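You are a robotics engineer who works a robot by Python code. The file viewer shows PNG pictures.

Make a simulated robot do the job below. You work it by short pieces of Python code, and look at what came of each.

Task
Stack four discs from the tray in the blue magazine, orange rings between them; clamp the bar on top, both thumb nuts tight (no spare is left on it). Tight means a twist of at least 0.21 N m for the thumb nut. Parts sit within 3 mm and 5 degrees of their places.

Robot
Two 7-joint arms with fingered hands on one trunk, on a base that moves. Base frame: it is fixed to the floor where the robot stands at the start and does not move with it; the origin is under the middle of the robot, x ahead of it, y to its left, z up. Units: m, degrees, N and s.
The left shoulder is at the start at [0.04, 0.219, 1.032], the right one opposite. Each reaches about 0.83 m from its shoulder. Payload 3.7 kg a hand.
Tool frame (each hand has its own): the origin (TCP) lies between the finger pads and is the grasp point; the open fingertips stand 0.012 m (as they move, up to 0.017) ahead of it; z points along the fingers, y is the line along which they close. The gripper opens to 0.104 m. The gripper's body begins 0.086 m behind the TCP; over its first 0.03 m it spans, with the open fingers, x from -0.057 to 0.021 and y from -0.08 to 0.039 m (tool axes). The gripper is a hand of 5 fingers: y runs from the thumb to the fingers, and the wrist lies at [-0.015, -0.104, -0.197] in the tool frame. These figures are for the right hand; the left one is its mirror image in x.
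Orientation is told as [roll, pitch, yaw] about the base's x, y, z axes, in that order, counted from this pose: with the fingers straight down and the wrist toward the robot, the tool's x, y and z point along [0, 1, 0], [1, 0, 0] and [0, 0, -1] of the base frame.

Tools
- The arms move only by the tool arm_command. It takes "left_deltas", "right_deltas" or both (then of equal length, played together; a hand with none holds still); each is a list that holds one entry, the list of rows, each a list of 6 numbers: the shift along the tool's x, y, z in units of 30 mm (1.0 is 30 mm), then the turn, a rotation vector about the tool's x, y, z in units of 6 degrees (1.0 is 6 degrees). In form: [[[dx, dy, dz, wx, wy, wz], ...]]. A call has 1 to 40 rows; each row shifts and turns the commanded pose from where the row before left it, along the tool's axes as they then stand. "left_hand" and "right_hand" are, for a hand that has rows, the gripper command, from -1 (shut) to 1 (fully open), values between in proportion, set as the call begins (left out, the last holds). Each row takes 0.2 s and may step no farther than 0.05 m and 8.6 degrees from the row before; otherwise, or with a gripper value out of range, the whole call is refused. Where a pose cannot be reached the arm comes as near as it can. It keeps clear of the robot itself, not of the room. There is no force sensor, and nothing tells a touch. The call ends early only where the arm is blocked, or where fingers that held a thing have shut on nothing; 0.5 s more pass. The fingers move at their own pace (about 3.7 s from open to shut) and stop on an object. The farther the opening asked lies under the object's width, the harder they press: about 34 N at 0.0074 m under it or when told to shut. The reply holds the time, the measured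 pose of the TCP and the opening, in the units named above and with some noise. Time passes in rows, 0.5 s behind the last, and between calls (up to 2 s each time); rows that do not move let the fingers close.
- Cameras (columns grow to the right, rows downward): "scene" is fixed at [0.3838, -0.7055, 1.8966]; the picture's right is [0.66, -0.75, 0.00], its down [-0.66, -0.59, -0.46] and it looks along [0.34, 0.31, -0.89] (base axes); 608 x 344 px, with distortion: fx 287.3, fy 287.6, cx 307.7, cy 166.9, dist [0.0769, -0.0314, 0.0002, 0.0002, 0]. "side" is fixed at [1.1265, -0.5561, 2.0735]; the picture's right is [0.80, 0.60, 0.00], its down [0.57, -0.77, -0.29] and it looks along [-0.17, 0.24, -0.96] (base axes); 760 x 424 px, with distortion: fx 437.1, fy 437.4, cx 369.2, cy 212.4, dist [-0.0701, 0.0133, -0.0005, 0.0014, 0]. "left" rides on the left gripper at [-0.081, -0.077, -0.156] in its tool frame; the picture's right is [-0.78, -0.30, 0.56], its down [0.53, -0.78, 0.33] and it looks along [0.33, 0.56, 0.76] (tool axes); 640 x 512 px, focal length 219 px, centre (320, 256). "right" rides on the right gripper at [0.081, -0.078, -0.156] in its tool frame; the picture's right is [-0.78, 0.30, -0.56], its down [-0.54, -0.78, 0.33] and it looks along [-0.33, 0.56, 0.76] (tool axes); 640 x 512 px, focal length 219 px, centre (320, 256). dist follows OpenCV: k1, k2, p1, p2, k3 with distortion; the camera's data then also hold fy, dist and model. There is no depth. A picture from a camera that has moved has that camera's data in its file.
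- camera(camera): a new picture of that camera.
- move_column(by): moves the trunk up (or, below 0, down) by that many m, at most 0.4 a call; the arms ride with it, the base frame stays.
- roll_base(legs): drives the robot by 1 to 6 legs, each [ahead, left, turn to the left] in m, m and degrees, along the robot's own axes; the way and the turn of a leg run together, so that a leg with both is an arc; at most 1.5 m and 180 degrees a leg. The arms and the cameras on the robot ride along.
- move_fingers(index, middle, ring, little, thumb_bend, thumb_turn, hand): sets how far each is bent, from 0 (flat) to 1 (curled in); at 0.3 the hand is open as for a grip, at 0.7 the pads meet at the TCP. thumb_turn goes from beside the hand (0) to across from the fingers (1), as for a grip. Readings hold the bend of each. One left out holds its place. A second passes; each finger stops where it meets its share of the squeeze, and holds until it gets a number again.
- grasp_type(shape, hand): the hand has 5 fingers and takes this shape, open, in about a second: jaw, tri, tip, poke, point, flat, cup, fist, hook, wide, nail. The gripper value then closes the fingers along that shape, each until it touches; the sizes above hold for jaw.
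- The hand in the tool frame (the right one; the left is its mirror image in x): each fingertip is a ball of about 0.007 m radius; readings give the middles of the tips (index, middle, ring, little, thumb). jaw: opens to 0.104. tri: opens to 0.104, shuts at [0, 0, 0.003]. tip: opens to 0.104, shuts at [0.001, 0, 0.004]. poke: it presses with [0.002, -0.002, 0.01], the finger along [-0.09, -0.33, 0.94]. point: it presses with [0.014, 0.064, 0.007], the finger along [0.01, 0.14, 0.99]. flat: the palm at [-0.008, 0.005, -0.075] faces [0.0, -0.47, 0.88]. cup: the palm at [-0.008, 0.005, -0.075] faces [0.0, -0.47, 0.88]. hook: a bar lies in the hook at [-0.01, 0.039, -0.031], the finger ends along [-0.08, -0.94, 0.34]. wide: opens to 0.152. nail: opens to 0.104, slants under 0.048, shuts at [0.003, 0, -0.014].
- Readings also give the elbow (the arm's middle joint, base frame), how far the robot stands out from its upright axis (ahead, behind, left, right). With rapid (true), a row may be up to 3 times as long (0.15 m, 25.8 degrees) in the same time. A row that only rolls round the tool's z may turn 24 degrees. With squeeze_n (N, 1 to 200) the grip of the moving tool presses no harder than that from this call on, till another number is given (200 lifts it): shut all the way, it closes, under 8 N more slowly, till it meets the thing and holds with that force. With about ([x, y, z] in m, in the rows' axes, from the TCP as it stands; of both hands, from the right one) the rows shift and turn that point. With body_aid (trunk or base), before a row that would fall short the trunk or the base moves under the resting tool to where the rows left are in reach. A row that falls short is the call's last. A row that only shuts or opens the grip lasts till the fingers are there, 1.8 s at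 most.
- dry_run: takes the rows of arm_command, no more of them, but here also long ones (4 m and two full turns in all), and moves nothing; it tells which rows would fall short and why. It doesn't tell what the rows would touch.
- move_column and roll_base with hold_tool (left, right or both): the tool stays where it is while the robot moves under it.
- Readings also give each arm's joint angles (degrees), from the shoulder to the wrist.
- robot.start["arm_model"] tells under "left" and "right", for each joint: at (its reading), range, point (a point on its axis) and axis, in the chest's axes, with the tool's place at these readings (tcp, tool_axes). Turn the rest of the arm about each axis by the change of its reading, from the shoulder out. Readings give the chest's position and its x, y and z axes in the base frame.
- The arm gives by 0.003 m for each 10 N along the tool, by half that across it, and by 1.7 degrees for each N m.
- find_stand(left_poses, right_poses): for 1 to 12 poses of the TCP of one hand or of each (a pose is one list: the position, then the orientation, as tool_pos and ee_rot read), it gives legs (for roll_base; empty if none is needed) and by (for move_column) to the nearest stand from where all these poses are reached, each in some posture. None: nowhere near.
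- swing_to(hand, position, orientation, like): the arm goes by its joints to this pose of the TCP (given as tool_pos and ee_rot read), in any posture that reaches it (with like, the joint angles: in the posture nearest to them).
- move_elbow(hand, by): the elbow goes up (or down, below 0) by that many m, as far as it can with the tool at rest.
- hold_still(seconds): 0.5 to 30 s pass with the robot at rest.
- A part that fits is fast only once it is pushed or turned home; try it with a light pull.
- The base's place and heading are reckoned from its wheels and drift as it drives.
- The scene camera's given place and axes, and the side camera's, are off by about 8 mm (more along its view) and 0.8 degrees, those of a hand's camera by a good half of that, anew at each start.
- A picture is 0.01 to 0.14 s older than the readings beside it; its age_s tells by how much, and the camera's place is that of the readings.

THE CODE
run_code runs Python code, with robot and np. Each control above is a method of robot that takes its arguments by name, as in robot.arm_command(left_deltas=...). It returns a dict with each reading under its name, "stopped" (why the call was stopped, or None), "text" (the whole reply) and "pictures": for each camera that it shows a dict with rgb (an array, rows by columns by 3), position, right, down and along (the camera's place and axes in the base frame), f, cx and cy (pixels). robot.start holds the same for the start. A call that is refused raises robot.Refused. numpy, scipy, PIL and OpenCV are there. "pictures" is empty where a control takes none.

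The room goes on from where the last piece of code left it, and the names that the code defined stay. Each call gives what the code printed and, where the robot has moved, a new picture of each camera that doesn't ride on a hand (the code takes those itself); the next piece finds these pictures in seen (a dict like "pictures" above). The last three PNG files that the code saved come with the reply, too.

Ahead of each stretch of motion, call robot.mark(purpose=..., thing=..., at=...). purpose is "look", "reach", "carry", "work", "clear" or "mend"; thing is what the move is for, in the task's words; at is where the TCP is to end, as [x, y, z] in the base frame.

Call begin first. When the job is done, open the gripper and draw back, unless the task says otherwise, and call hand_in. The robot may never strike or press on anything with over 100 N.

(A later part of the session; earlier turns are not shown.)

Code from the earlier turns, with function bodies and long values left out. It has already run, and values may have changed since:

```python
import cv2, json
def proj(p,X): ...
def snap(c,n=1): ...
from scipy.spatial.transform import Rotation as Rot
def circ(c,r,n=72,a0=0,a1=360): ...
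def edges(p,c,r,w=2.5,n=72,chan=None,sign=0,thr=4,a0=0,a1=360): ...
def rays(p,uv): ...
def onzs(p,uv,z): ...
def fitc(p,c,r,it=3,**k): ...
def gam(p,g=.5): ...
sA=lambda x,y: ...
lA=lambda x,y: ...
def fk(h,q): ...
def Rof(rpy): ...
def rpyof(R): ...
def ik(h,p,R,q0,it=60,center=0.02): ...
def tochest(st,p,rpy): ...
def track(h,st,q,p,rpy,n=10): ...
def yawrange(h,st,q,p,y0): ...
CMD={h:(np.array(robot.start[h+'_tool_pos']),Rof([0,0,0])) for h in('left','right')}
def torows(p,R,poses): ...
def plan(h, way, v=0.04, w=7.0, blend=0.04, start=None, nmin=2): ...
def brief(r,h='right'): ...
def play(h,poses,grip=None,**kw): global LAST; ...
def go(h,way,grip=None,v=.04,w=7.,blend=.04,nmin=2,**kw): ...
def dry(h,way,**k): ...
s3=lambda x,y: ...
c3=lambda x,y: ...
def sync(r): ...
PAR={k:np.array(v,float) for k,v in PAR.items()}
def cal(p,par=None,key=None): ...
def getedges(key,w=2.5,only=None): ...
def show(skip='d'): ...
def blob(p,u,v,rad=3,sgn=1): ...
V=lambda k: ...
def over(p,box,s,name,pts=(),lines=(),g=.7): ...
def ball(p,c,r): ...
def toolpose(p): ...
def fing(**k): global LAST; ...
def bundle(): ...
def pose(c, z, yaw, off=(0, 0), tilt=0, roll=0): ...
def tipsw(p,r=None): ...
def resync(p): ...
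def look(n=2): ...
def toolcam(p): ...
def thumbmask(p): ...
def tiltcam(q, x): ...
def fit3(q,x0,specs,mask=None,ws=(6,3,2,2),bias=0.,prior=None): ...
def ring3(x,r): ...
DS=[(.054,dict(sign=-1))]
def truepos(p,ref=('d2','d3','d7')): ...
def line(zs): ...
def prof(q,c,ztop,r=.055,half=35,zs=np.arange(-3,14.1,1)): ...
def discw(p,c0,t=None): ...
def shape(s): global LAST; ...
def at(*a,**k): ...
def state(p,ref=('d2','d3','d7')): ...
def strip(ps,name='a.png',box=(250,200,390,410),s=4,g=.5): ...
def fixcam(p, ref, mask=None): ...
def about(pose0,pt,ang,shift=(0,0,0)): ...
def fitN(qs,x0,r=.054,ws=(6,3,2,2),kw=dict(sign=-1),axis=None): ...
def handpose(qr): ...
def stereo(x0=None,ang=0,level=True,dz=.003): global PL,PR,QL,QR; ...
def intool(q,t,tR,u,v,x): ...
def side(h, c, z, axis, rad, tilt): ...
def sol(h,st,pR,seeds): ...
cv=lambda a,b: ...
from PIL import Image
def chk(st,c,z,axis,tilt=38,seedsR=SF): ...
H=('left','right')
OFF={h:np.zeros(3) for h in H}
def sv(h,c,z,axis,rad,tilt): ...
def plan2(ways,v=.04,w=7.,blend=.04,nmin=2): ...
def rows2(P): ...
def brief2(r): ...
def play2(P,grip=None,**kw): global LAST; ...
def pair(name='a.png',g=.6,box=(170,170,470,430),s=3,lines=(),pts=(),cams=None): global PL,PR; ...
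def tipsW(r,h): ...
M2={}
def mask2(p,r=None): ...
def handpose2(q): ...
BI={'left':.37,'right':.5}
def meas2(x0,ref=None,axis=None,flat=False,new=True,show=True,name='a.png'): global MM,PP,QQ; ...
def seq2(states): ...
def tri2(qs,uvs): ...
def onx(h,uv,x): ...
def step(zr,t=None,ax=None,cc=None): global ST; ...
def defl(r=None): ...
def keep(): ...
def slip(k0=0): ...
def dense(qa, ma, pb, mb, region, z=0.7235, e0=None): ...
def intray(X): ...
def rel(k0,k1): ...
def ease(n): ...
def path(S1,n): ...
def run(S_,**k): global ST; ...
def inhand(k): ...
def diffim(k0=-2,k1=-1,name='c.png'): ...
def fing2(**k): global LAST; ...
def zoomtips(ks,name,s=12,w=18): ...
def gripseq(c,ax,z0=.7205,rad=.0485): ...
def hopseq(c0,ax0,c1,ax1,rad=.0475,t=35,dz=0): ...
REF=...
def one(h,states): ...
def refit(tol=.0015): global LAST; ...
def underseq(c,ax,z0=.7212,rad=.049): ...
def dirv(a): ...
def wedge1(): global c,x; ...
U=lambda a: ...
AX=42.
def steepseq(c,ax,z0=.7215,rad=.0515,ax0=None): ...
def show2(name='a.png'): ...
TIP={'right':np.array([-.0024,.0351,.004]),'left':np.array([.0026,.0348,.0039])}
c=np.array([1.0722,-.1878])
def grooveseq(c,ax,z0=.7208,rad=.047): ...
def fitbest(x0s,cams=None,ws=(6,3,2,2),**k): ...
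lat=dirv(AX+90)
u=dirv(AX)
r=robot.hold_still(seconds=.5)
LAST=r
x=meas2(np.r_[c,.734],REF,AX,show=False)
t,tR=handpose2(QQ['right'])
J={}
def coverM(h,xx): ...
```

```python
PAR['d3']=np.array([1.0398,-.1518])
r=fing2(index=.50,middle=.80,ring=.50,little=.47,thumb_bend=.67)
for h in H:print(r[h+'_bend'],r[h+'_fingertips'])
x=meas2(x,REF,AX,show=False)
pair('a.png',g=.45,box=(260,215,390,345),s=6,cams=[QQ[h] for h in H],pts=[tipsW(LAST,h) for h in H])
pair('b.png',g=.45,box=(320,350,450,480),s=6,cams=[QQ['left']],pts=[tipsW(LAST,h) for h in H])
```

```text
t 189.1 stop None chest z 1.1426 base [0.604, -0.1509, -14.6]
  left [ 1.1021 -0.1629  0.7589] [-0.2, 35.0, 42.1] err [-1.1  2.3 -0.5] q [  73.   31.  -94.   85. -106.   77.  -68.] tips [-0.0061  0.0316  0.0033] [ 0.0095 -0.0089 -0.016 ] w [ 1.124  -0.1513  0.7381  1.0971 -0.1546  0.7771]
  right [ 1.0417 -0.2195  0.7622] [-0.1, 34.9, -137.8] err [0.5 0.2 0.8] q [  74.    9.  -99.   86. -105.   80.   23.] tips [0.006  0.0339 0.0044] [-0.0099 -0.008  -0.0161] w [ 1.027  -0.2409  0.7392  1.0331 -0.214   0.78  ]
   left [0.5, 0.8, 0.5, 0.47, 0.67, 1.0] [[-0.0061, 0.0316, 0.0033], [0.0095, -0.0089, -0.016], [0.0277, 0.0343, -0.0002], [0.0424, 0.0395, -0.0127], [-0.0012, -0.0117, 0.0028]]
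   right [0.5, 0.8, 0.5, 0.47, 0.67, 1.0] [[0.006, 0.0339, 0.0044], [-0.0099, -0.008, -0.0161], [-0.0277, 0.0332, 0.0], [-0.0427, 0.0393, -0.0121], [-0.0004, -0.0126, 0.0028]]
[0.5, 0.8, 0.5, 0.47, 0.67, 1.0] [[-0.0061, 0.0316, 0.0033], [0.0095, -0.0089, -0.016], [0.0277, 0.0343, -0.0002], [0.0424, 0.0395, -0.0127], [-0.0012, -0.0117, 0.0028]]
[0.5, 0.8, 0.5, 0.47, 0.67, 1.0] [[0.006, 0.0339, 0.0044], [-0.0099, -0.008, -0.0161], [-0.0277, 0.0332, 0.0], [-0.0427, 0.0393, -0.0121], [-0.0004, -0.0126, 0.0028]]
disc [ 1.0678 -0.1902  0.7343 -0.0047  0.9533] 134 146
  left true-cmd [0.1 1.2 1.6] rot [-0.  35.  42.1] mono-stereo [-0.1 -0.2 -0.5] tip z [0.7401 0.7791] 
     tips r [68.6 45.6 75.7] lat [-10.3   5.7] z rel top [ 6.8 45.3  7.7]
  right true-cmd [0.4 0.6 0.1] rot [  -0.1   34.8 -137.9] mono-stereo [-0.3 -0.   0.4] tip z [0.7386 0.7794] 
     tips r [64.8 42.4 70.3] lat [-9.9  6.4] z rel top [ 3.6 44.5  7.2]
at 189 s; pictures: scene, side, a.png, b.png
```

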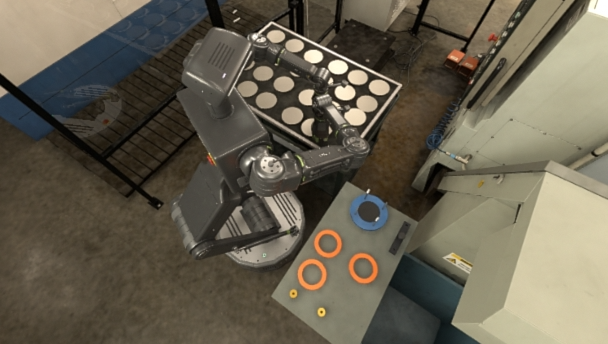

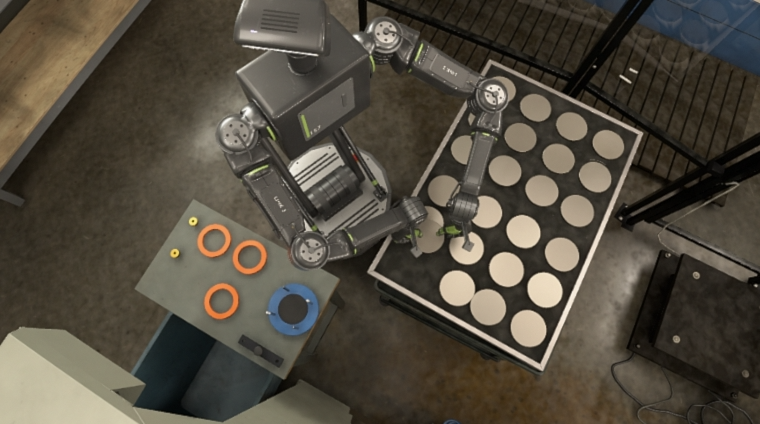

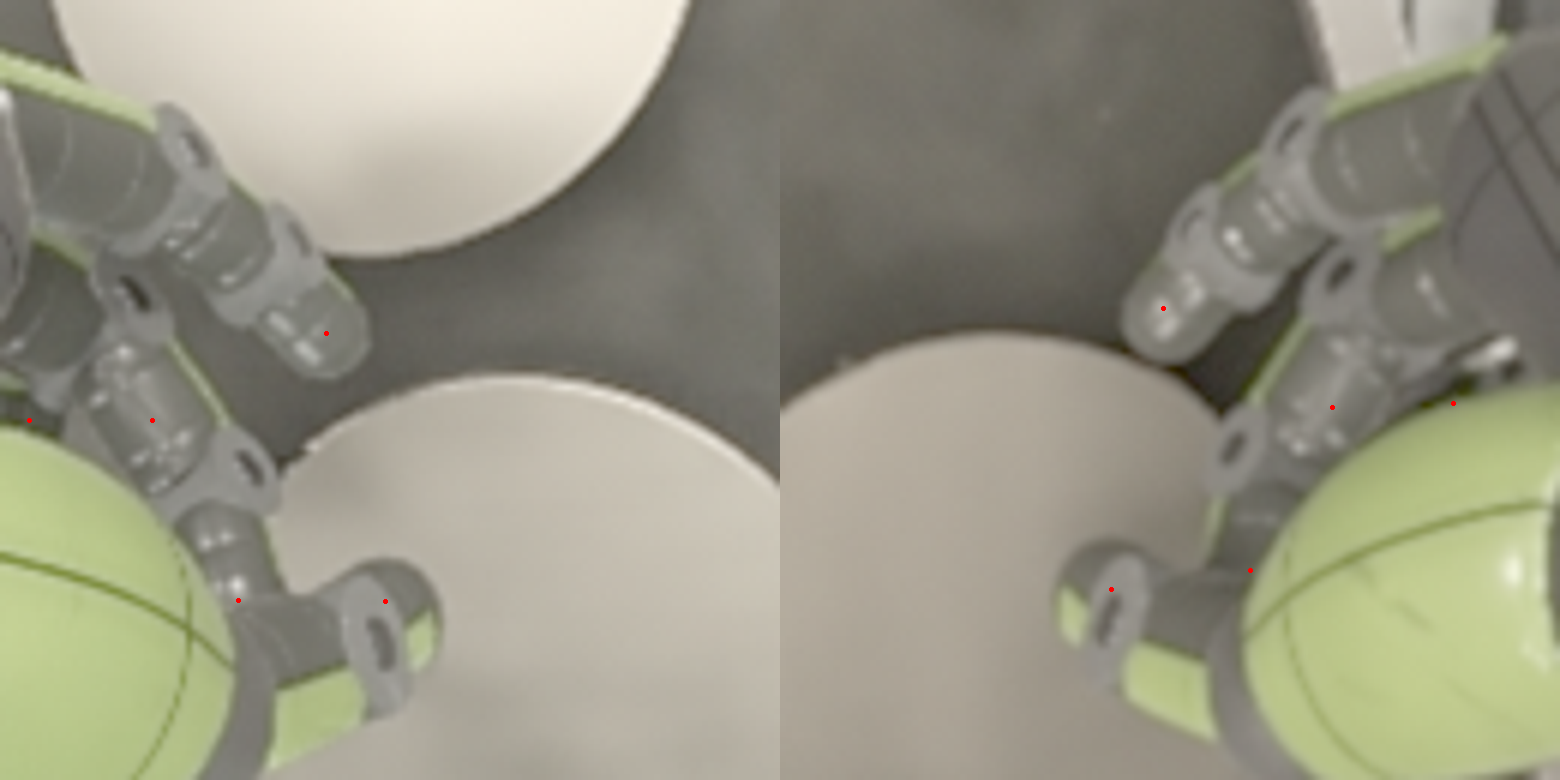

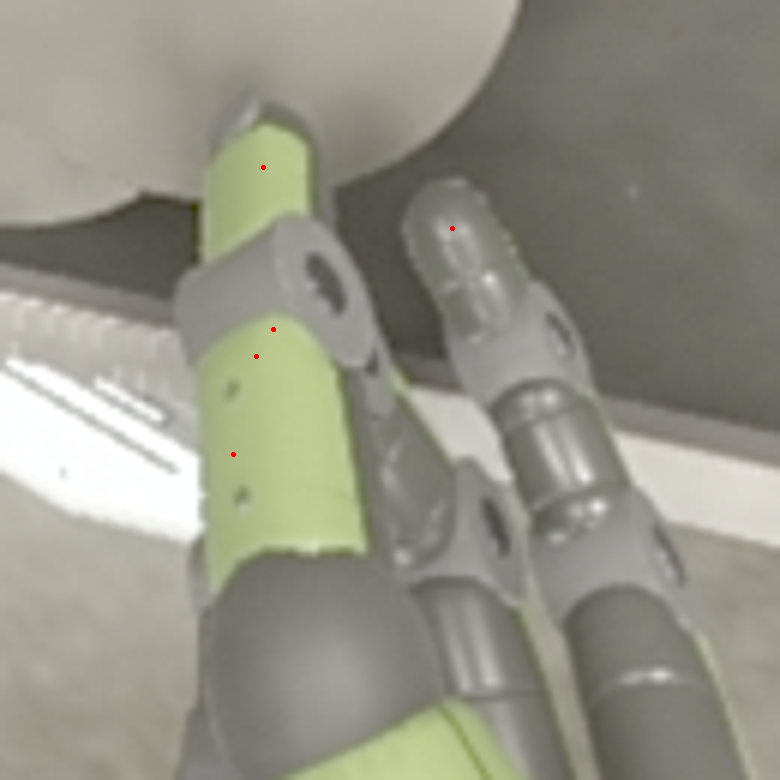

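```python
t,tR=handpose2(QQ['right']);J={}
UA=lambda a:np.array([a[0]%780,a[1]])/6+[260,215]-.5;UB=lambda a:np.array(a)/6+[320,350]-.5
for n,a,b,bl,xx in[('mdip',(368,355),(1234,448),(252,468),-.002),('mpip',(497,527),(1340,271),(134,293),-.001),('idip',(562,337),(1190,226),(290,240),.0135),('ipip',(671,555),(1290,133),(192,150),.016)]:
    X,e=tri2([QQ['left'],QQ['right']],[UB(a),UA(b)]);print(n,tR.T@(X-t),e,onx('right',UA(b),xx),onx('left',UA(bl),-xx));J[n]=(tR.T@(X-t)+onx('right',UA(b),xx))/2
J['mtip']=np.array(LAST['right_fingertips'][1]);J['thumb']=np.array(LAST['right_fingertips'][4])
for tl in(33,36,40):
    s,k=np.sin(np.radians(tl)),np.cos(np.radians(tl))
    print(tl,{n:tuple(np.round(np.array([(p[1]-.0335)*k+((.0044 if n[0]=='i' else .0022)-p[2])*s,(.0335-p[1])*s+((.0044 if n[0]=='i' else .0022)-p[2])*k])*1e3,1).tolist()) for n,p in J.items()})
```

```text
mdip [-0.0015  0.0072 -0.0161] [array([-0.3,  0.3]), array([-0.3, -0.2])] [-0.002   0.0074 -0.0158] [ 0.002   0.0068 -0.0166]
mpip [-0.0007  0.0321 -0.0316] [array([-0.3,  0.2]), array([-0.3, -0.2])] [-0.001   0.0321 -0.0315] [ 0.001   0.0291 -0.0343]
idip [ 0.015   0.0381 -0.0125] [array([-0.3,  0.2]), array([-0.3, -0.2])] [ 0.0135  0.04   -0.0101] [-0.0135  0.0371 -0.014 ]
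ipip [ 0.0172  0.0425 -0.0371] [array([-0.4,  0.3]), array([-0.4, -0.3])] [ 0.016   0.0437 -0.0359] [-0.016   0.0407 -0.0375]
33 {'mdip': (-12.1, 29.5), 'mpip': (17.2, 29.0), 'idip': (13.2, 10.1), 'ipip': (30.3, 29.1), 'mtip': (-24.8, 38.0), 'thumb': (-39.0, 24.6)}
36 {'mdip': (-10.5, 30.1), 'mpip': (18.7, 28.1), 'idip': (13.7, 9.4), 'ipip': (31.8, 27.4), 'mtip': (-22.8, 39.2), 'thumb': (-37.6, 26.6)}
40 {'mdip': (-8.4, 30.7), 'mpip': (20.6, 26.7), 'idip': (14.3, 8.5), 'ipip': (33.6, 25.2), 'mtip': (-20.0, 40.7), 'thumb': (-35.7, 29.2)}
at 189 s; pictures: none, as the robot has not moved
```

```python
ROLL={'right':7.3,'left':-7.}
def side(h,c,z,axis,rad,tilt):
    yaw=axis-180 if h=='right' else axis
    R0=Rof([0,0,yaw]);R=R0@Rot.from_rotvec([tilt,0,0],degrees=True).as_matrix()@Rot.from_rotvec([0,ROLL[h],0],degrees=True).as_matrix()
    return np.r_[c[0],c[1],z]+R0[:,1]*rad-R@TIP[h],R
def sv(h,c,z,axis,rad,tilt):
    p,R=side(h,c,z,axis,rad,tilt);e=rpyof(R);e[2]+=360*np.round((axis-180*(h=='right')-e[2])/360);return np.r_[p+OFF[h],e]
r=fing2(index=.495,middle=.777)
TIP={'right':np.array([-.0108,.0338,.0022]),'left':np.array([.0108,.0338,.002])}
OFF['left'][2]=-.002
c=np.array([1.0675,-.1906]);AX=39.
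P=plan2({h:[sv(h,c,.738,AX,.063,35)] for h in H},v=.01,w=4,nmin=3);r=play2(P);ST=(*c,.738,AX,.063,35)
def meas2(x0,ref=None,axis=None,new=True,show=False,multi=False):
    global PP,QQ,MM
    if new:PP={h:snap(h,2) for h in H}
    MM={h:mask2(PP[h]) for h in H};QQ={h:(fixcam(PP[h],ref,MM[h]) if ref else cal(PP[h])) for h in H}
    cams=[(QQ[h],MM[h],BI[h]) for h in H];lat=dirv(axis+90)
    X0=[np.r_[x0[:3],0,0]]+([np.r_[x0[:3]+[0,0,dz],lat*t] for dz,t in((-.006,0),(0,6),(0,-6),(-.003,12),(-.003,-12))] if multi else [])
    x,ni,n=max((fitN(cams,a,ws=(6,3,2,2)) for a in X0),key=lambda o:2*o[1]-o[2]);print('disc',x,ni,n,'tilt along/lat',np.round([x[3:]@lat,x[3:]@dirv(axis)],1))
    Rd=Rot.from_rotvec([x[3],x[4],0],degrees=True).as_matrix()@Rot.from_euler('z',axis,degrees=True).as_matrix()
    for h in H:
        t,tR=handpose2(QQ[h]);T=t+np.array(LAST[h+'_fingertips'])@tR.T;rel=(T-x[:3])@Rd
        print(' ',h,'true-cmd',np.round((t-CMD[h][0])*1e3,1),'tip z',T[:3,2],'r',np.round(np.linalg.norm(rel[:3,:2],axis=1)*1e3,1),'lat',np.round(rel[:3,1]*1e3,1),'z rel top',np.round(rel[[0,1,2,4],2]*1e3,1),'\n    ',LAST[h+'_fingertips'])
    return x
PL_=np.array([(0,85),(50,60),(110,62),(215,95),(280,155),(306,205),(295,238),(262,240),(215,205),(205,215),(265,280),(275,320),(315,315),(346,350),(325,405),(262,430),(215,462),(100,455),(10,442)])/3+[220,200]
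PR_=np.array([(750,175),(540,58),(470,60),(380,88),(320,140),(288,195),(300,228),(330,228),(370,190),(378,205),(332,262),(325,312),(285,312),(256,340),(275,390),(340,425),(400,445),(550,422)])/3+[220,200]
for h,pp,rest in(('left',PL_,[(203,400),(177,512),(0,512),(0,323),(80,323)]),('right',PR_,[(415,345),(440,400),(466,512),(640,512),(640,310),(530,310)])):
    m=np.zeros((512,640),np.uint8);cv2.fillPoly(m,[np.vstack([pp,rest]).round().astype(np.int32)],1);M2[h]=cv2.dilate(m,np.ones((5,5),np.uint8))
x=meas2(x,REF,AX);show2()
```

```text
t 190.9 stop None chest z 1.1426 base [0.604, -0.1509, -14.6]
  left [ 1.1021 -0.1629  0.7589] [-0.2, 35.0, 42.1] err [-1.1  2.3 -0.5] q [  73.   31.  -94.   85. -106.   77.  -68.] tips [-0.0061  0.0338  0.004 ] [ 0.0103 -0.0061 -0.01  ] w [ 1.125  -0.1504  0.7363  1.0957 -0.1548  0.7706]
  right [ 1.0417 -0.2195  0.7622] [-0.1, 34.9, -137.8] err [0.5 0.2 0.8] q [  74.    9.  -99.   86. -105.   80.   23.] tips [0.0061 0.034  0.0044] [-0.01   -0.0062 -0.0093] w [ 1.027  -0.241   0.7391  1.0348 -0.2123  0.7734]
   left [0.49, 0.77, 0.5, 0.47, 0.67, 1.0] [[-0.0061, 0.0338, 0.004], [0.0103, -0.0061, -0.01], [0.0277, 0.0343, -0.0002], [0.0424, 0.0395, -0.0127], [-0.0012, -0.0117, 0.0028]]
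   right [0.49, 0.77, 0.5, 0.47, 0.67, 1.0] [[0.0061, 0.034, 0.0044], [-0.01, -0.0062, -0.0093], [-0.0277, 0.0332, 0.0], [-0.0427, 0.0393, -0.0121], [-0.0004, -0.0126, 0.0028]]
t 192.2 stop None chest z 1.1426 base [0.604, -0.1509, -14.6]
  left [ 1.1024 -0.1741  0.7573] [-6.9, 35.1, 39.0] err [-1.1  2.6 -0.8] q [  72.   33.  -93.   88. -110.   72.  -64.] tips [-0.0061  0.0338  0.004 ] [ 0.0103 -0.0061 -0.01  ] w [ 1.1266 -0.1629  0.7352  1.0952 -0.1652  0.7679]
  right [ 1.0456 -0.2225  0.7611] [7.0, 34.9, -141.0] err [0.1 0.  0.8] q [  74.    6. -100.   87. -110.   82.   35.] tips [0.0061 0.034  0.0044] [-0.01   -0.0062 -0.0093] w [ 1.0297 -0.2439  0.7387  1.039  -0.2136  0.7712]
disc [ 1.0677 -0.1902  0.7336 -0.8137  0.704 ] 103 110 tilt along/lat [ 1.1 -0.2]
  left true-cmd [0.3 1.9 2. ] tip z [0.738  0.7708 0.7379] r [65.7 37.  66. ] lat [-17.2   0.5  16.8] z rel top [ 5.5 37.9  5.6 31.5] 
     [[-0.0061, 0.0338, 0.004], [0.0103, -0.0061, -0.01], [0.0277, 0.0343, -0.0002], [0.0424, 0.0395, -0.0127], [-0.0012, -0.0117, 0.0028]]
  right true-cmd [0.2 0.7 0.3] tip z [0.7382 0.7707 0.7388] r [65.3 37.2 64.6] lat [-17.4   0.2  16.7] z rel top [ 3.4 36.4  4.1 31.3] 
     [[0.0061, 0.034, 0.0044], [-0.01, -0.0062, -0.0093], [-0.0277, 0.0332, 0.0], [-0.0427, 0.0393, -0.0121], [-0.0004, -0.0126, 0.0028]]
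at 192 s; pictures: scene, side, a.png
```

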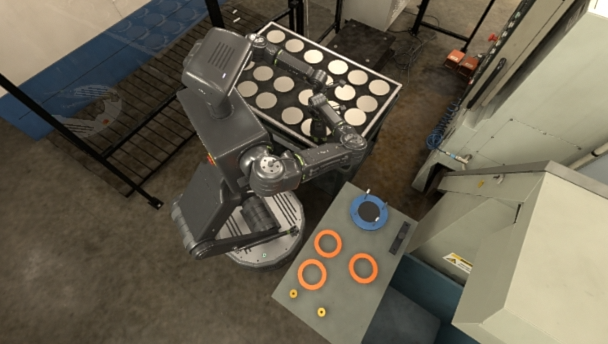

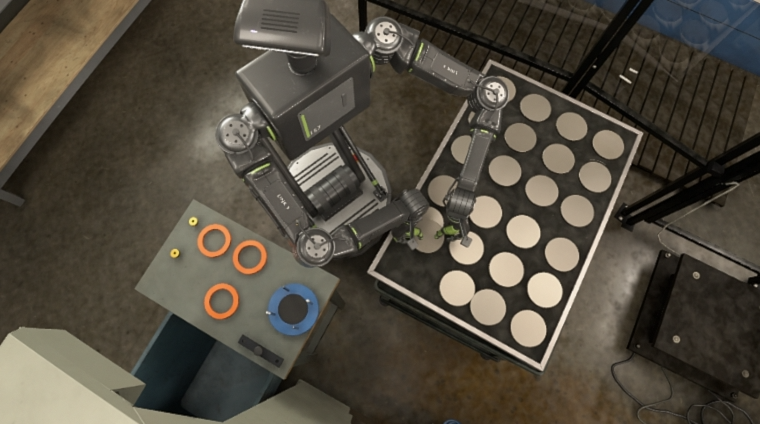

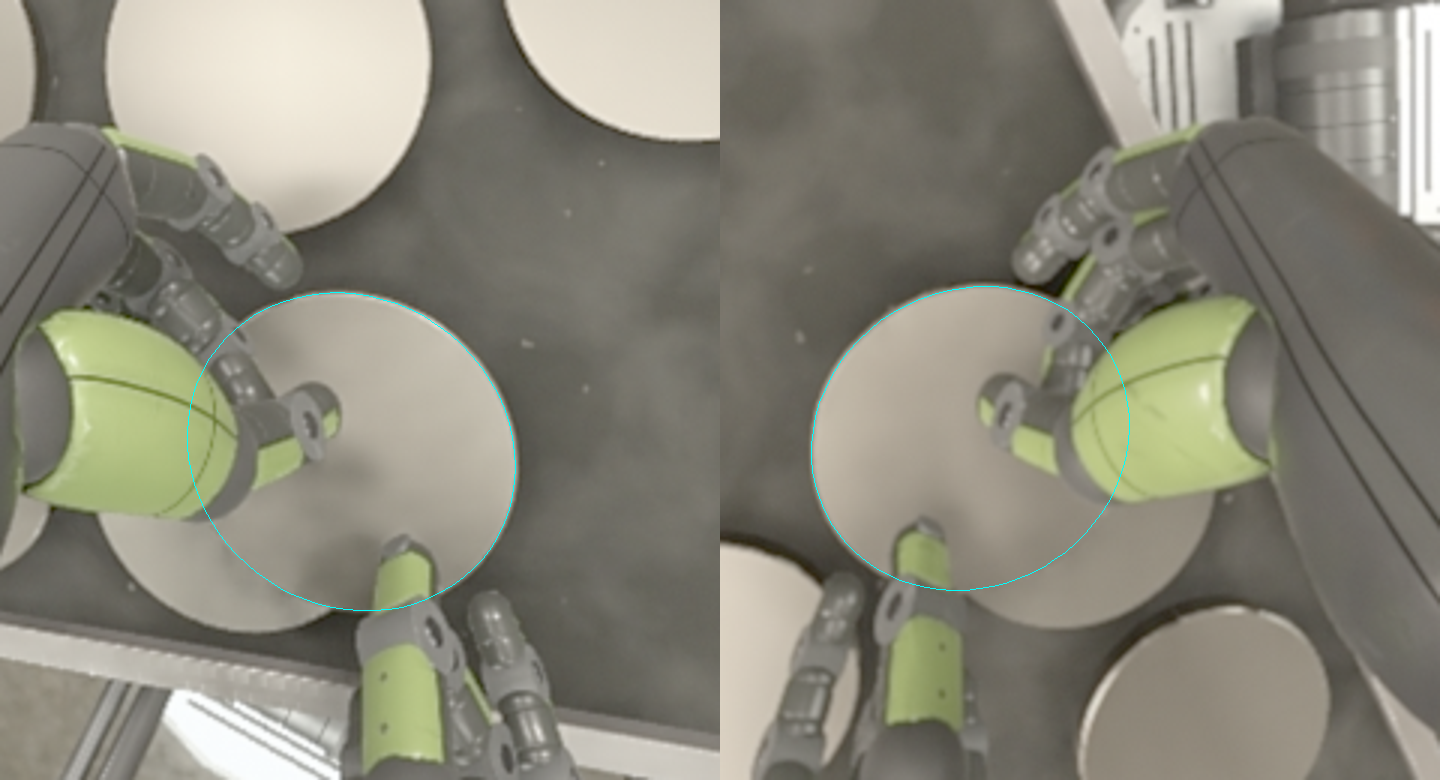

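```python
def grooveseq(c,ax,z0=.7215,rad=.044):
    return [(*c,z0+dz,ax,rd,t) for dz,rd,t in[(.012,.0618,34.7),(.005,.0602,34.3),(.001,.0587,34),(0,.0565,34),(0,.053,34.3),(.0004,.049,34.6),(.0008,(rad+.049)/2-.0005,34.8),(.0012,rad,35)]]
robot.mark(purpose='reach',thing='first disc, under its overhanging edge',at=[float(v) for v in sv('right',c,.7215,AX,.051,34)[:3]])
r=run(grooveseq(c,AX));x=meas2(np.r_[x[:2],.737],REF,AX,multi=True);keep();show2()
```

```text
t 194.3 stop None chest z 1.1414 base [0.6041, -0.1509, -14.6]
  left [ 1.0946 -0.1798  0.7433] [-7.2, 33.6, 39.3] err [5.9 8.9 0.5] q [  70.   32.  -94.   89. -113.   71.  -60.] tips [-0.0044  0.0343  0.0046] [ 0.0103 -0.0061 -0.01  ] w [ 1.1181 -0.1669  0.721   1.0871 -0.1711  0.7539]
  right [ 1.0574 -0.2149  0.7427] [7.3, 34.1, -140.8] err [-2.9 -4.3 -2.3] q [  72.    3. -101.   80. -110.   81.   32.] tips [0.0057 0.0331 0.0046] [-0.0101 -0.008  -0.0114] w [ 1.0418 -0.2357  0.721   1.0509 -0.2054  0.7555]
  give left [ 9.5 -0.2 -0.3] [ 0.09 -1.65  0.53] bend [0.49, 0.77, 0.5]
  give right [-5.5 -1.9 -1.6] [-0.11  0.81  0.06] bend [0.5, 0.78, 0.54]
disc [ 1.0663 -0.1913  0.7423  3.398  10.3924] 57 75 tilt along/lat [5.9 9.2]
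  left true-cmd [7.7 7.3 2.9] tip z [0.7234 0.7563 0.7244] r [60.5 27.9 58.5] lat [-18.6   2.6  12.9] z rel top [-10.2  16.7 -14.4  11.5] 
     [[-0.0044, 0.0343, 0.0046], [0.0103, -0.0061, -0.01], [0.027, 0.0332, 0.0001], [0.0424, 0.0395, -0.0127], [-0.0012, -0.0117, 0.0028]]
  right true-cmd [-1.8 -2.5  1.3] tip z [0.7245 0.7591 0.7274] r [48.  20.6 42.6] lat [-21.3   1.9  11.8] z rel top [-19.3  14.6 -21.4   9.7] 
     [[0.0057, 0.0331, 0.0046], [-0.0101, -0.008, -0.0114], [-0.0269, 0.0296, -0.0007], [-0.0427, 0.0393, -0.0121], [-0.0004, -0.0126, 0.0028]]
at 195 s; pictures: scene, side, a.png
```

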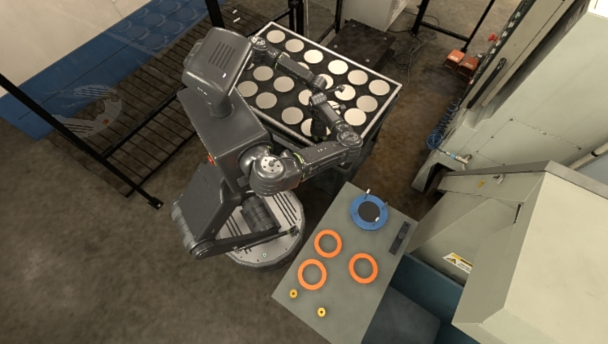

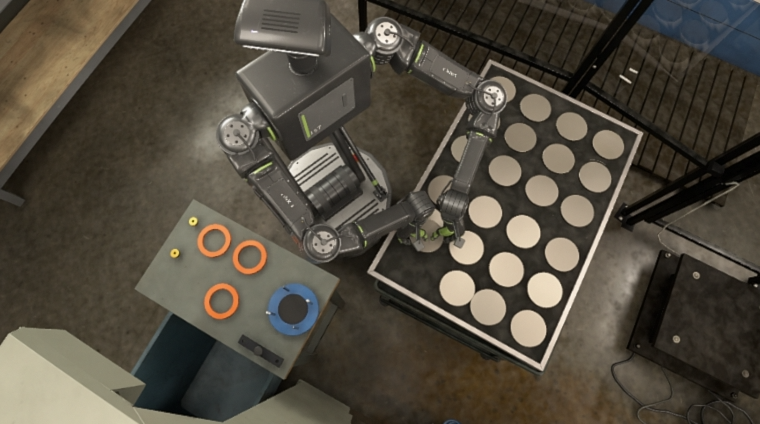

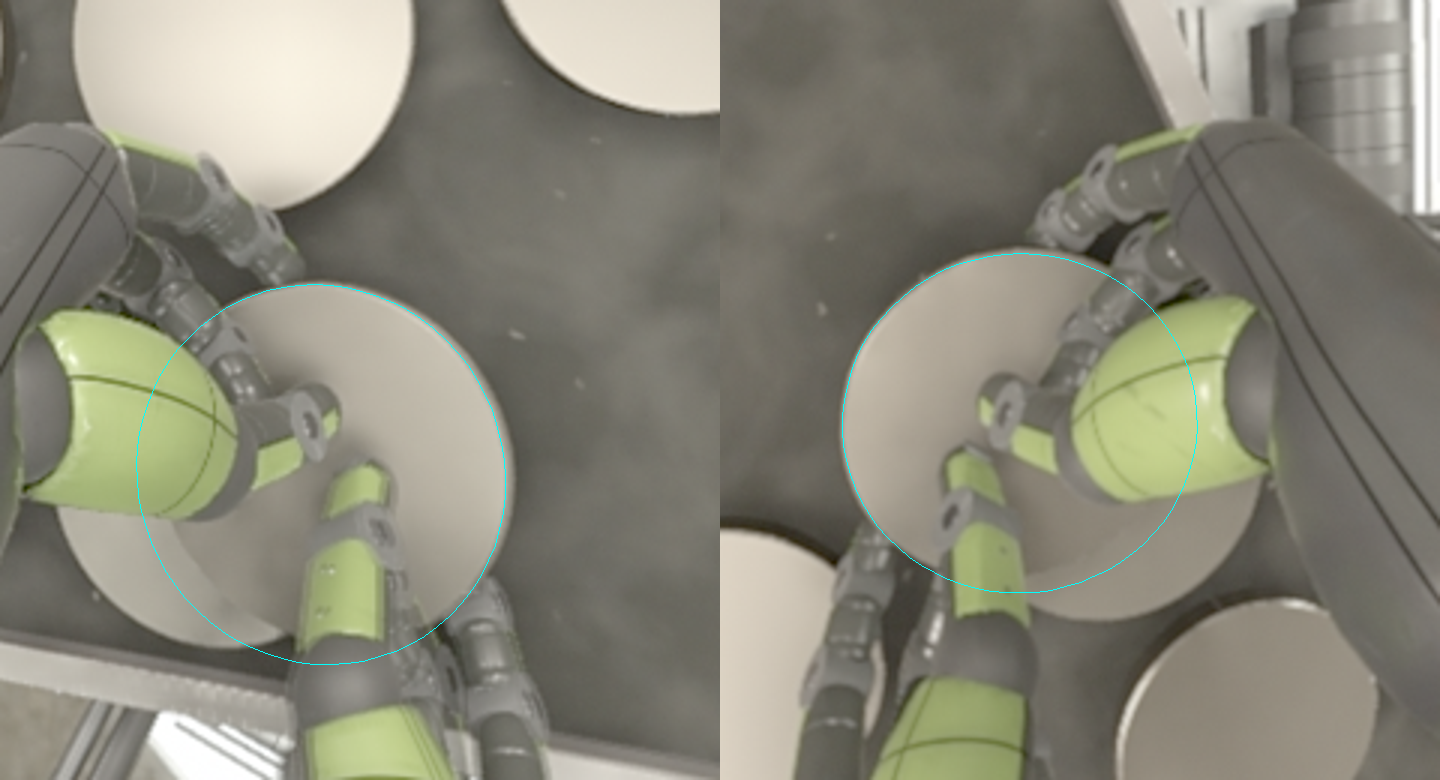

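```python
QQ['right']=cal(PP['right'])
lat=dirv(AX+90)
x=fitbest([np.r_[c-dirv(AX)*s,z,lat*t] for s in(0,.003) for z,t in((.736,3),(.738,5))],ws=(4,3,2,2),kw=dict(sign=0,thr=2))
pair('a.png',g=.7,box=(230,230,430,410),s=4,cams=[QQ[h] for h in H],lines=[ring3(x,.054)],pts=[tipsW(LAST,h) for h in H])
for h in H:print(h,(tipsW(LAST,h)-x[:3])@Rot.from_euler('z',AX,degrees=True).as_matrix(),np.linalg.norm(tipsW(LAST,h)[:,:2]-PAR['d3'],axis=1))
```

```text
(array([ 1.0653, -0.1913,  0.7349, -2.3888,  4.0535]), 62, 94)
    (array([ 1.0653, -0.1913,  0.7349, -2.3407,  4.0428]), 62, 95)
    (array([ 1.0653, -0.1913,  0.7349, -2.3996,  4.0607]), 57, 94)
    (array([ 1.0653, -0.1913,  0.735 , -2.4457,  4.0378]), 56, 93)
left [[ 0.0564 -0.0143 -0.014 ]
 [ 0.0296  0.0019  0.0189]
 [ 0.0556  0.0174 -0.0129]
 [ 0.0667  0.0343 -0.0074]
 [ 0.0188 -0.0111  0.0127]] [0.0798 0.0511 0.0584 0.0629 0.0595]
right [[-0.0462 -0.0197 -0.014 ]
 [-0.02   -0.0019  0.0206]
 [-0.0441  0.0133 -0.0111]
 [-0.0574  0.0304 -0.0088]
 [-0.009  -0.0133  0.0125]] [0.0839 0.0547 0.0594 0.0645 0.0616]
at 195 s; pictures: a.png
```

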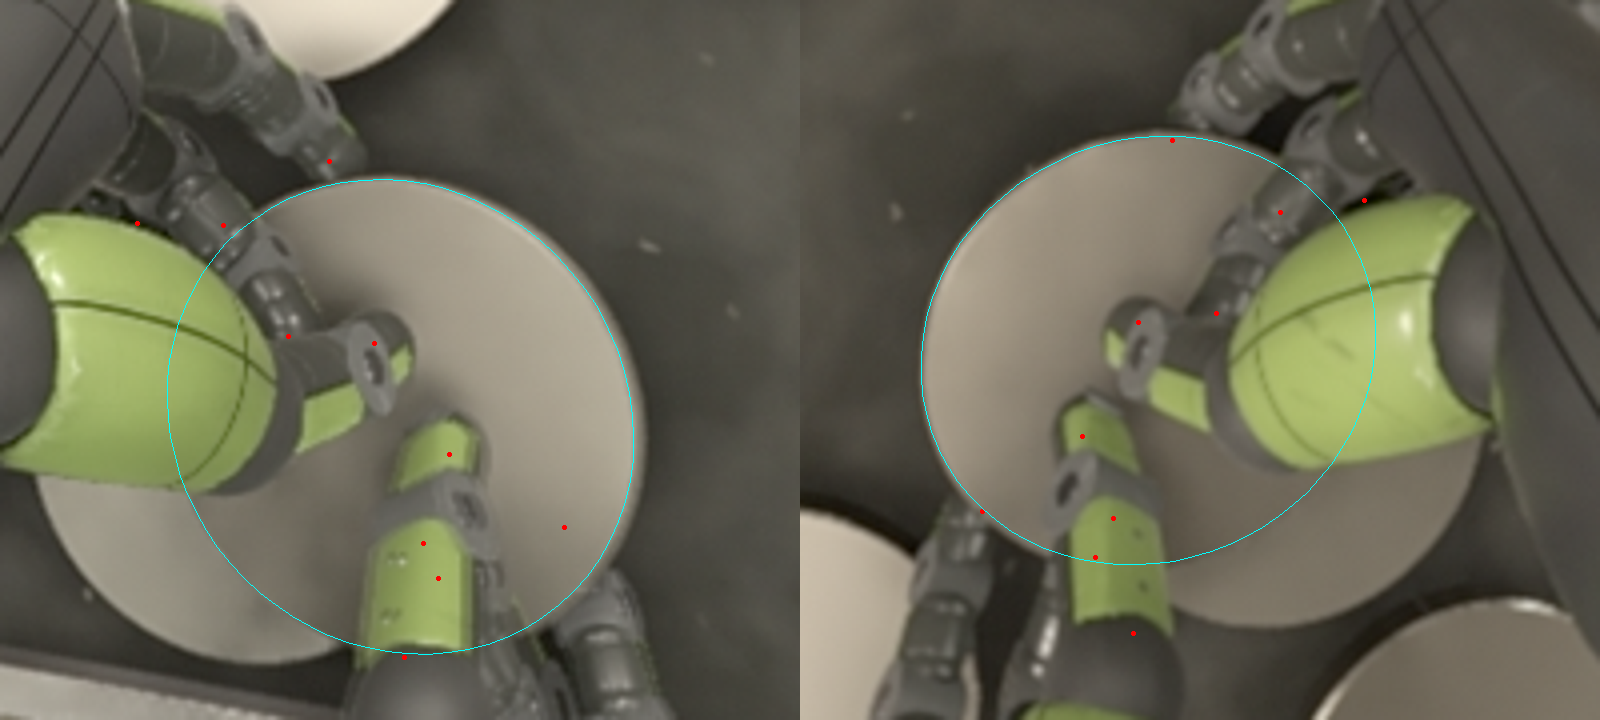

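```python
robot.mark(purpose='carry',thing='first disc',at=[float(v) for v in sv('right',PAR['mag'],.735,9,.051,35)[:3]])
r=run([(*c,z,AX,rd,t) for z,rd,t in[(.7237,.0432,35.3),(.7255,.0428,36),(.7285,.0425,37),(.732,.0425,37.7),(.735,.0425,38),(.736,.0425,38)]])
x=meas2(np.r_[x[:2],.749],REF,AX,multi=True);keep();show2()
```

```text
t 196.6 stop None chest z 1.1415 base [0.604, -0.1508, -14.6]
  left [ 1.089  -0.1808  0.7536] [-6.6, 37.5, 39.3] err [ 0.5  8.1 -3.8] q [  70.   33.  -93.   89. -109.   72.  -63.] tips [-0.0043  0.0386  0.0042] [ 0.0103 -0.0061 -0.01  ] w [ 1.114  -0.1665  0.7272  1.0822 -0.1717  0.7643]
  right [ 1.0583 -0.2152  0.7576] [7.6, 37.2, -141.1] err [-2.2 -4.8 -2. ] q [  73.    5. -100.   84. -111.   80.   35.] tips [0.0103 0.0332 0.005 ] [-0.0094 -0.007  -0.0081] w [ 1.0462 -0.2389  0.7347  1.0529 -0.2062  0.7672]
  give left [ 4.3  2.4 -3.5] [ 0.53 -0.8   0.07] bend [0.46, 0.77, 0.5]
  give right [-4.3 -3.  -2.1] [-0.44  0.62 -0.46] bend [0.49, 0.77, 0.5]
disc [ 1.0622 -0.1939  0.7595  2.7282 18.7161] 50 70 tilt along/lat [12.8 13.9]
  left true-cmd [ 2.8  6.  -0.2] tip z [0.7308 0.7679 0.7345] r [65.3 27.8 61.4] lat [-19.2   4.4  14.6] z rel top [-11.1  14.2 -16.3   9.4] 
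     [[-0.0043, 0.0386, 0.0042], [0.0103, -0.0061, -0.01], [0.0293, 0.0342, -0.0009], [0.0431, 0.0389, -0.0121], [-0.0012, -0.0117, 0.0028]]
  right true-cmd [-3.2 -3.5 -1.4] tip z [0.7352 0.7678 0.7359] r [45.7 16.4 35.9] lat [-29.5  -0.4   5.2] z rel top [-26.3   5.1 -34.5   5.8] 
     [[0.0103, 0.0332, 0.005], [-0.0094, -0.007, -0.0081], [-0.0248, 0.034, -0.0012], [-0.0438, 0.0398, -0.0127], [0.0001, -0.0129, 0.0034]]
at 199 s; pictures: scene, side, a.png
```

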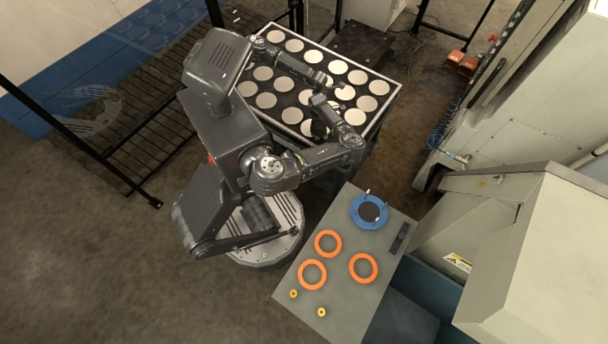

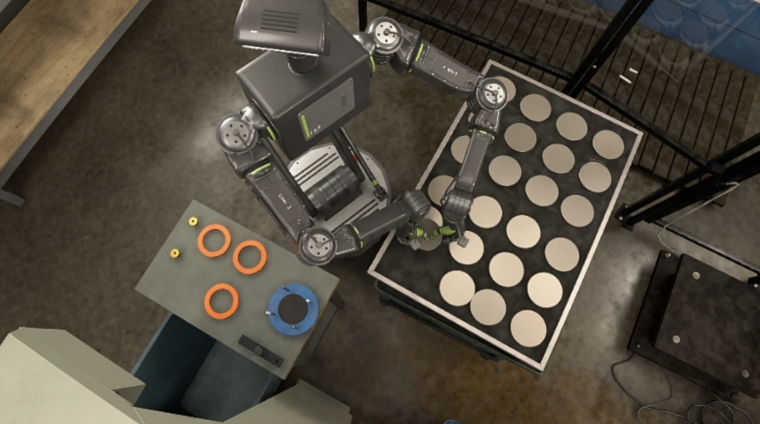

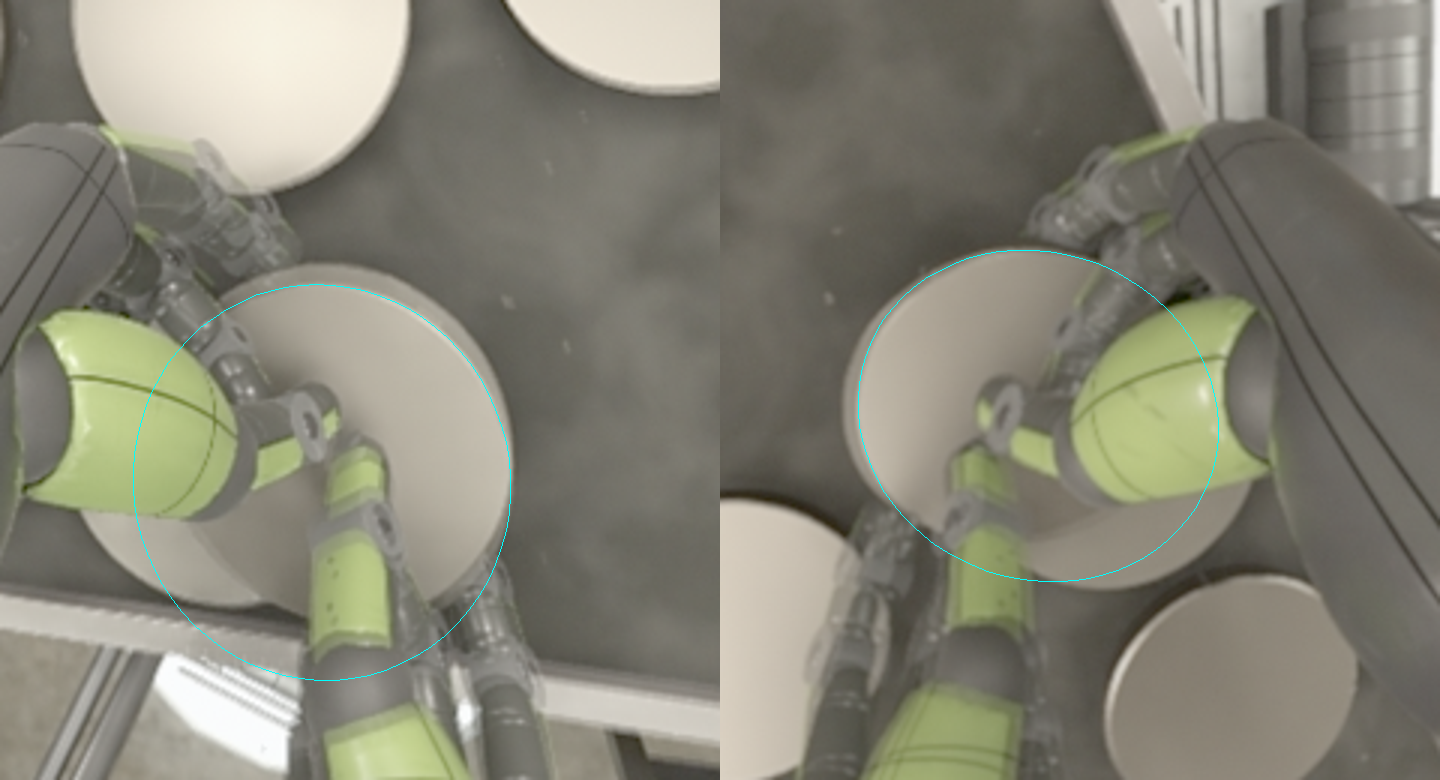

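```python
import inspect
x=meas2(np.array([1.0675,-0.1906,0.742,0,0]),REF,AX,multi=True)
show2('a.png')
S=snap('side',1);Image.fromarray(S['rgb']).resize((1520,848),Image.LANCZOS).save('b.png')
S2=snap('scene',1);Image.fromarray(S2['rgb']).resize((1216,688),Image.LANCZOS).save('c.png')
print(PP['left']['reads'][0]['text'] if 'text' in PP['left']['reads'][0] else PP['left']['reads'][0])
```

```text
disc [  1.0589  -0.1926   0.7402 -16.9279   1.6636] 63 64 tilt along/lat [ 11.9 -12.1]
  left true-cmd [4.1 5.6 2. ] tip z [0.7332 0.77   0.7367] r [63.7 27.3 58.6] lat [-18.2  -9.5  14.4] z rel top [ 1.8 34.6 11.7 24.2] 
     [[-0.0043, 0.0386, 0.0042], [0.0103, -0.0061, -0.01], [0.0293, 0.0342, -0.0009], [0.0431, 0.0389, -0.0121], [-0.0012, -0.0117, 0.0028]]
  right true-cmd [-3.2 -3.7 -1.4] tip z [0.7353 0.7678 0.7361] r [43.9 21.4 40.6] lat [-24.1 -10.6  10.5] z rel top [-18.3  22.6 -10.5  18.2] 
     [[0.0103, 0.0332, 0.005], [-0.0094, -0.007, -0.0081], [-0.0248, 0.034, -0.0012], [-0.0438, 0.0398, -0.0127], [0.0001, -0.0129, 0.0034]]
taken
at 199 s; pictures: a.png, b.png, c.png
```

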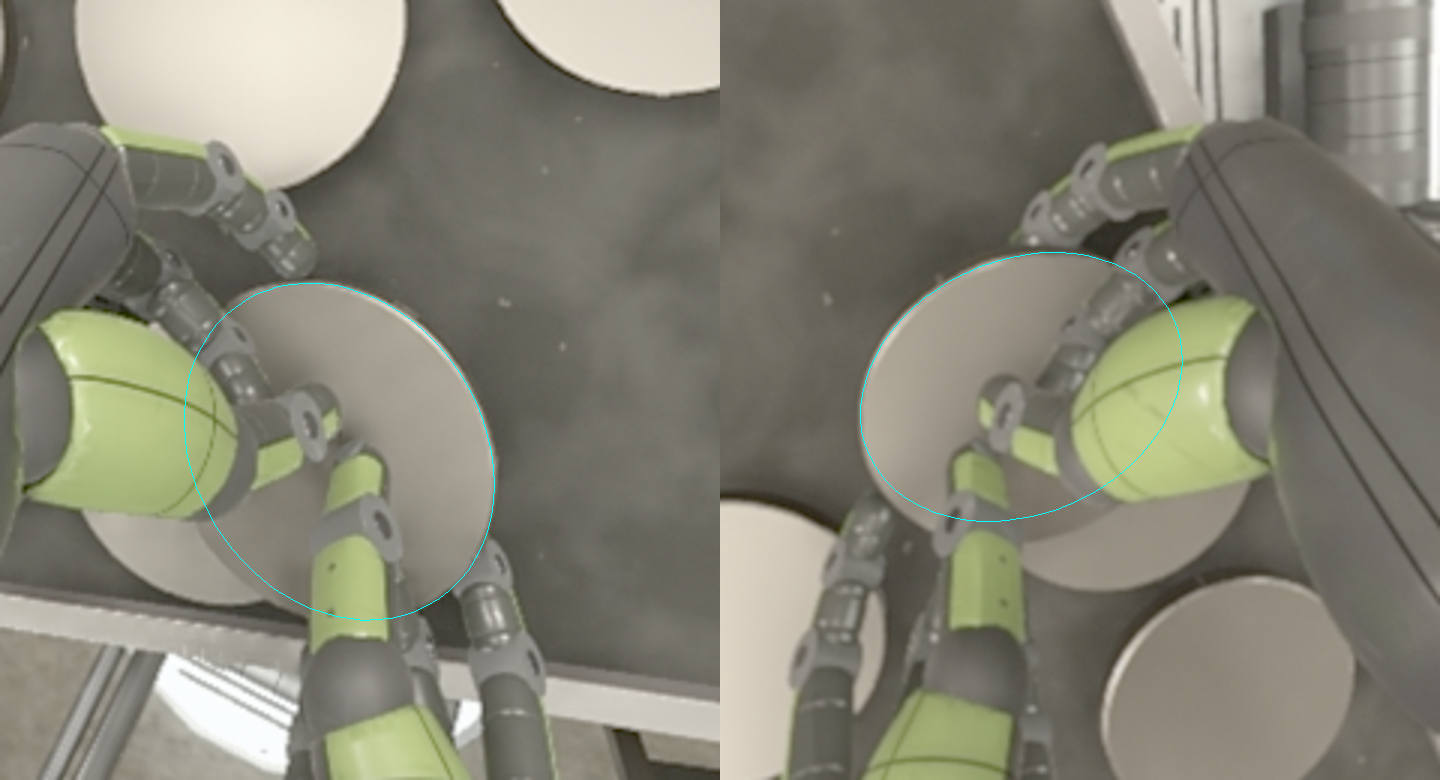

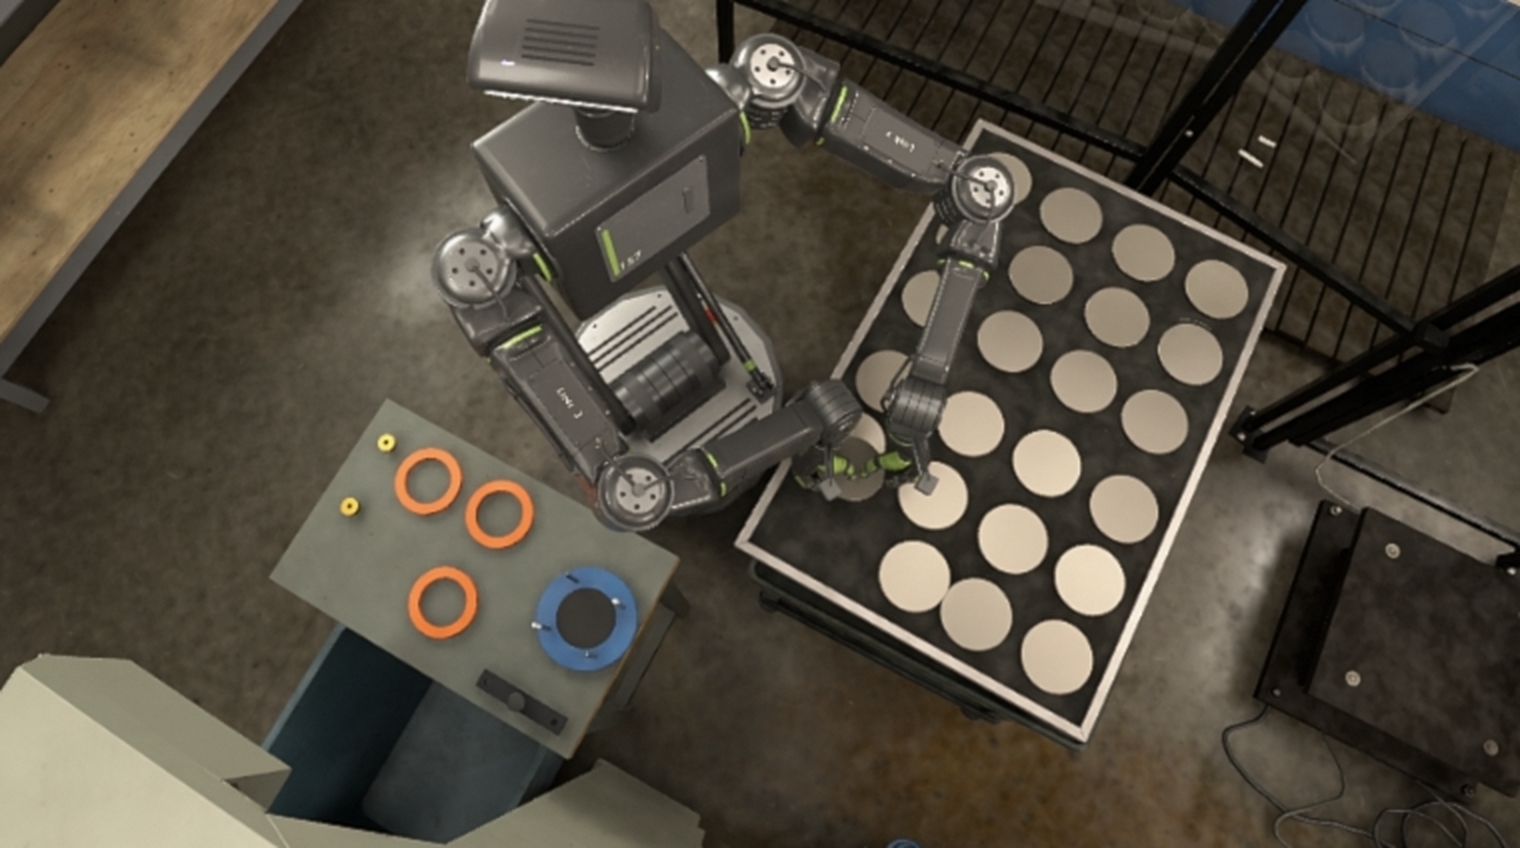

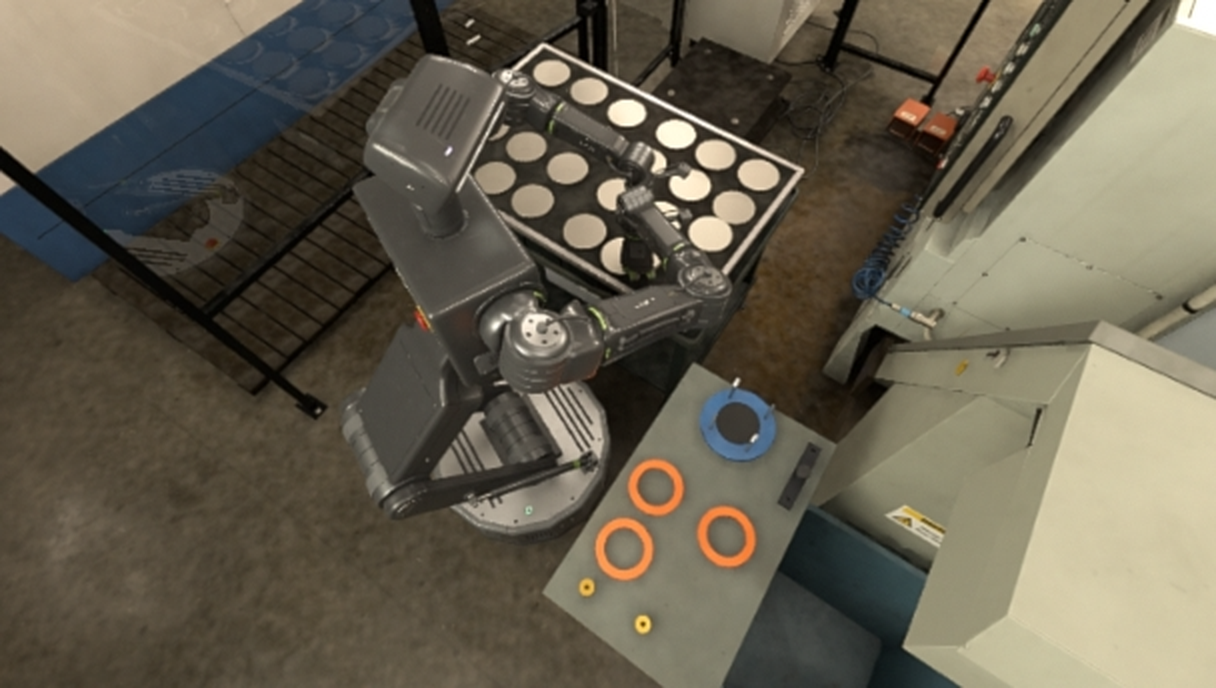

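```python
over(QQ['left'],(230,240,420,430),6,'a.png',(),(),.6)
over(QQ['right'],(230,220,420,410),6,'b.png',(),(),.6)
```

```text
at 199 s; pictures: a.png, b.png
```

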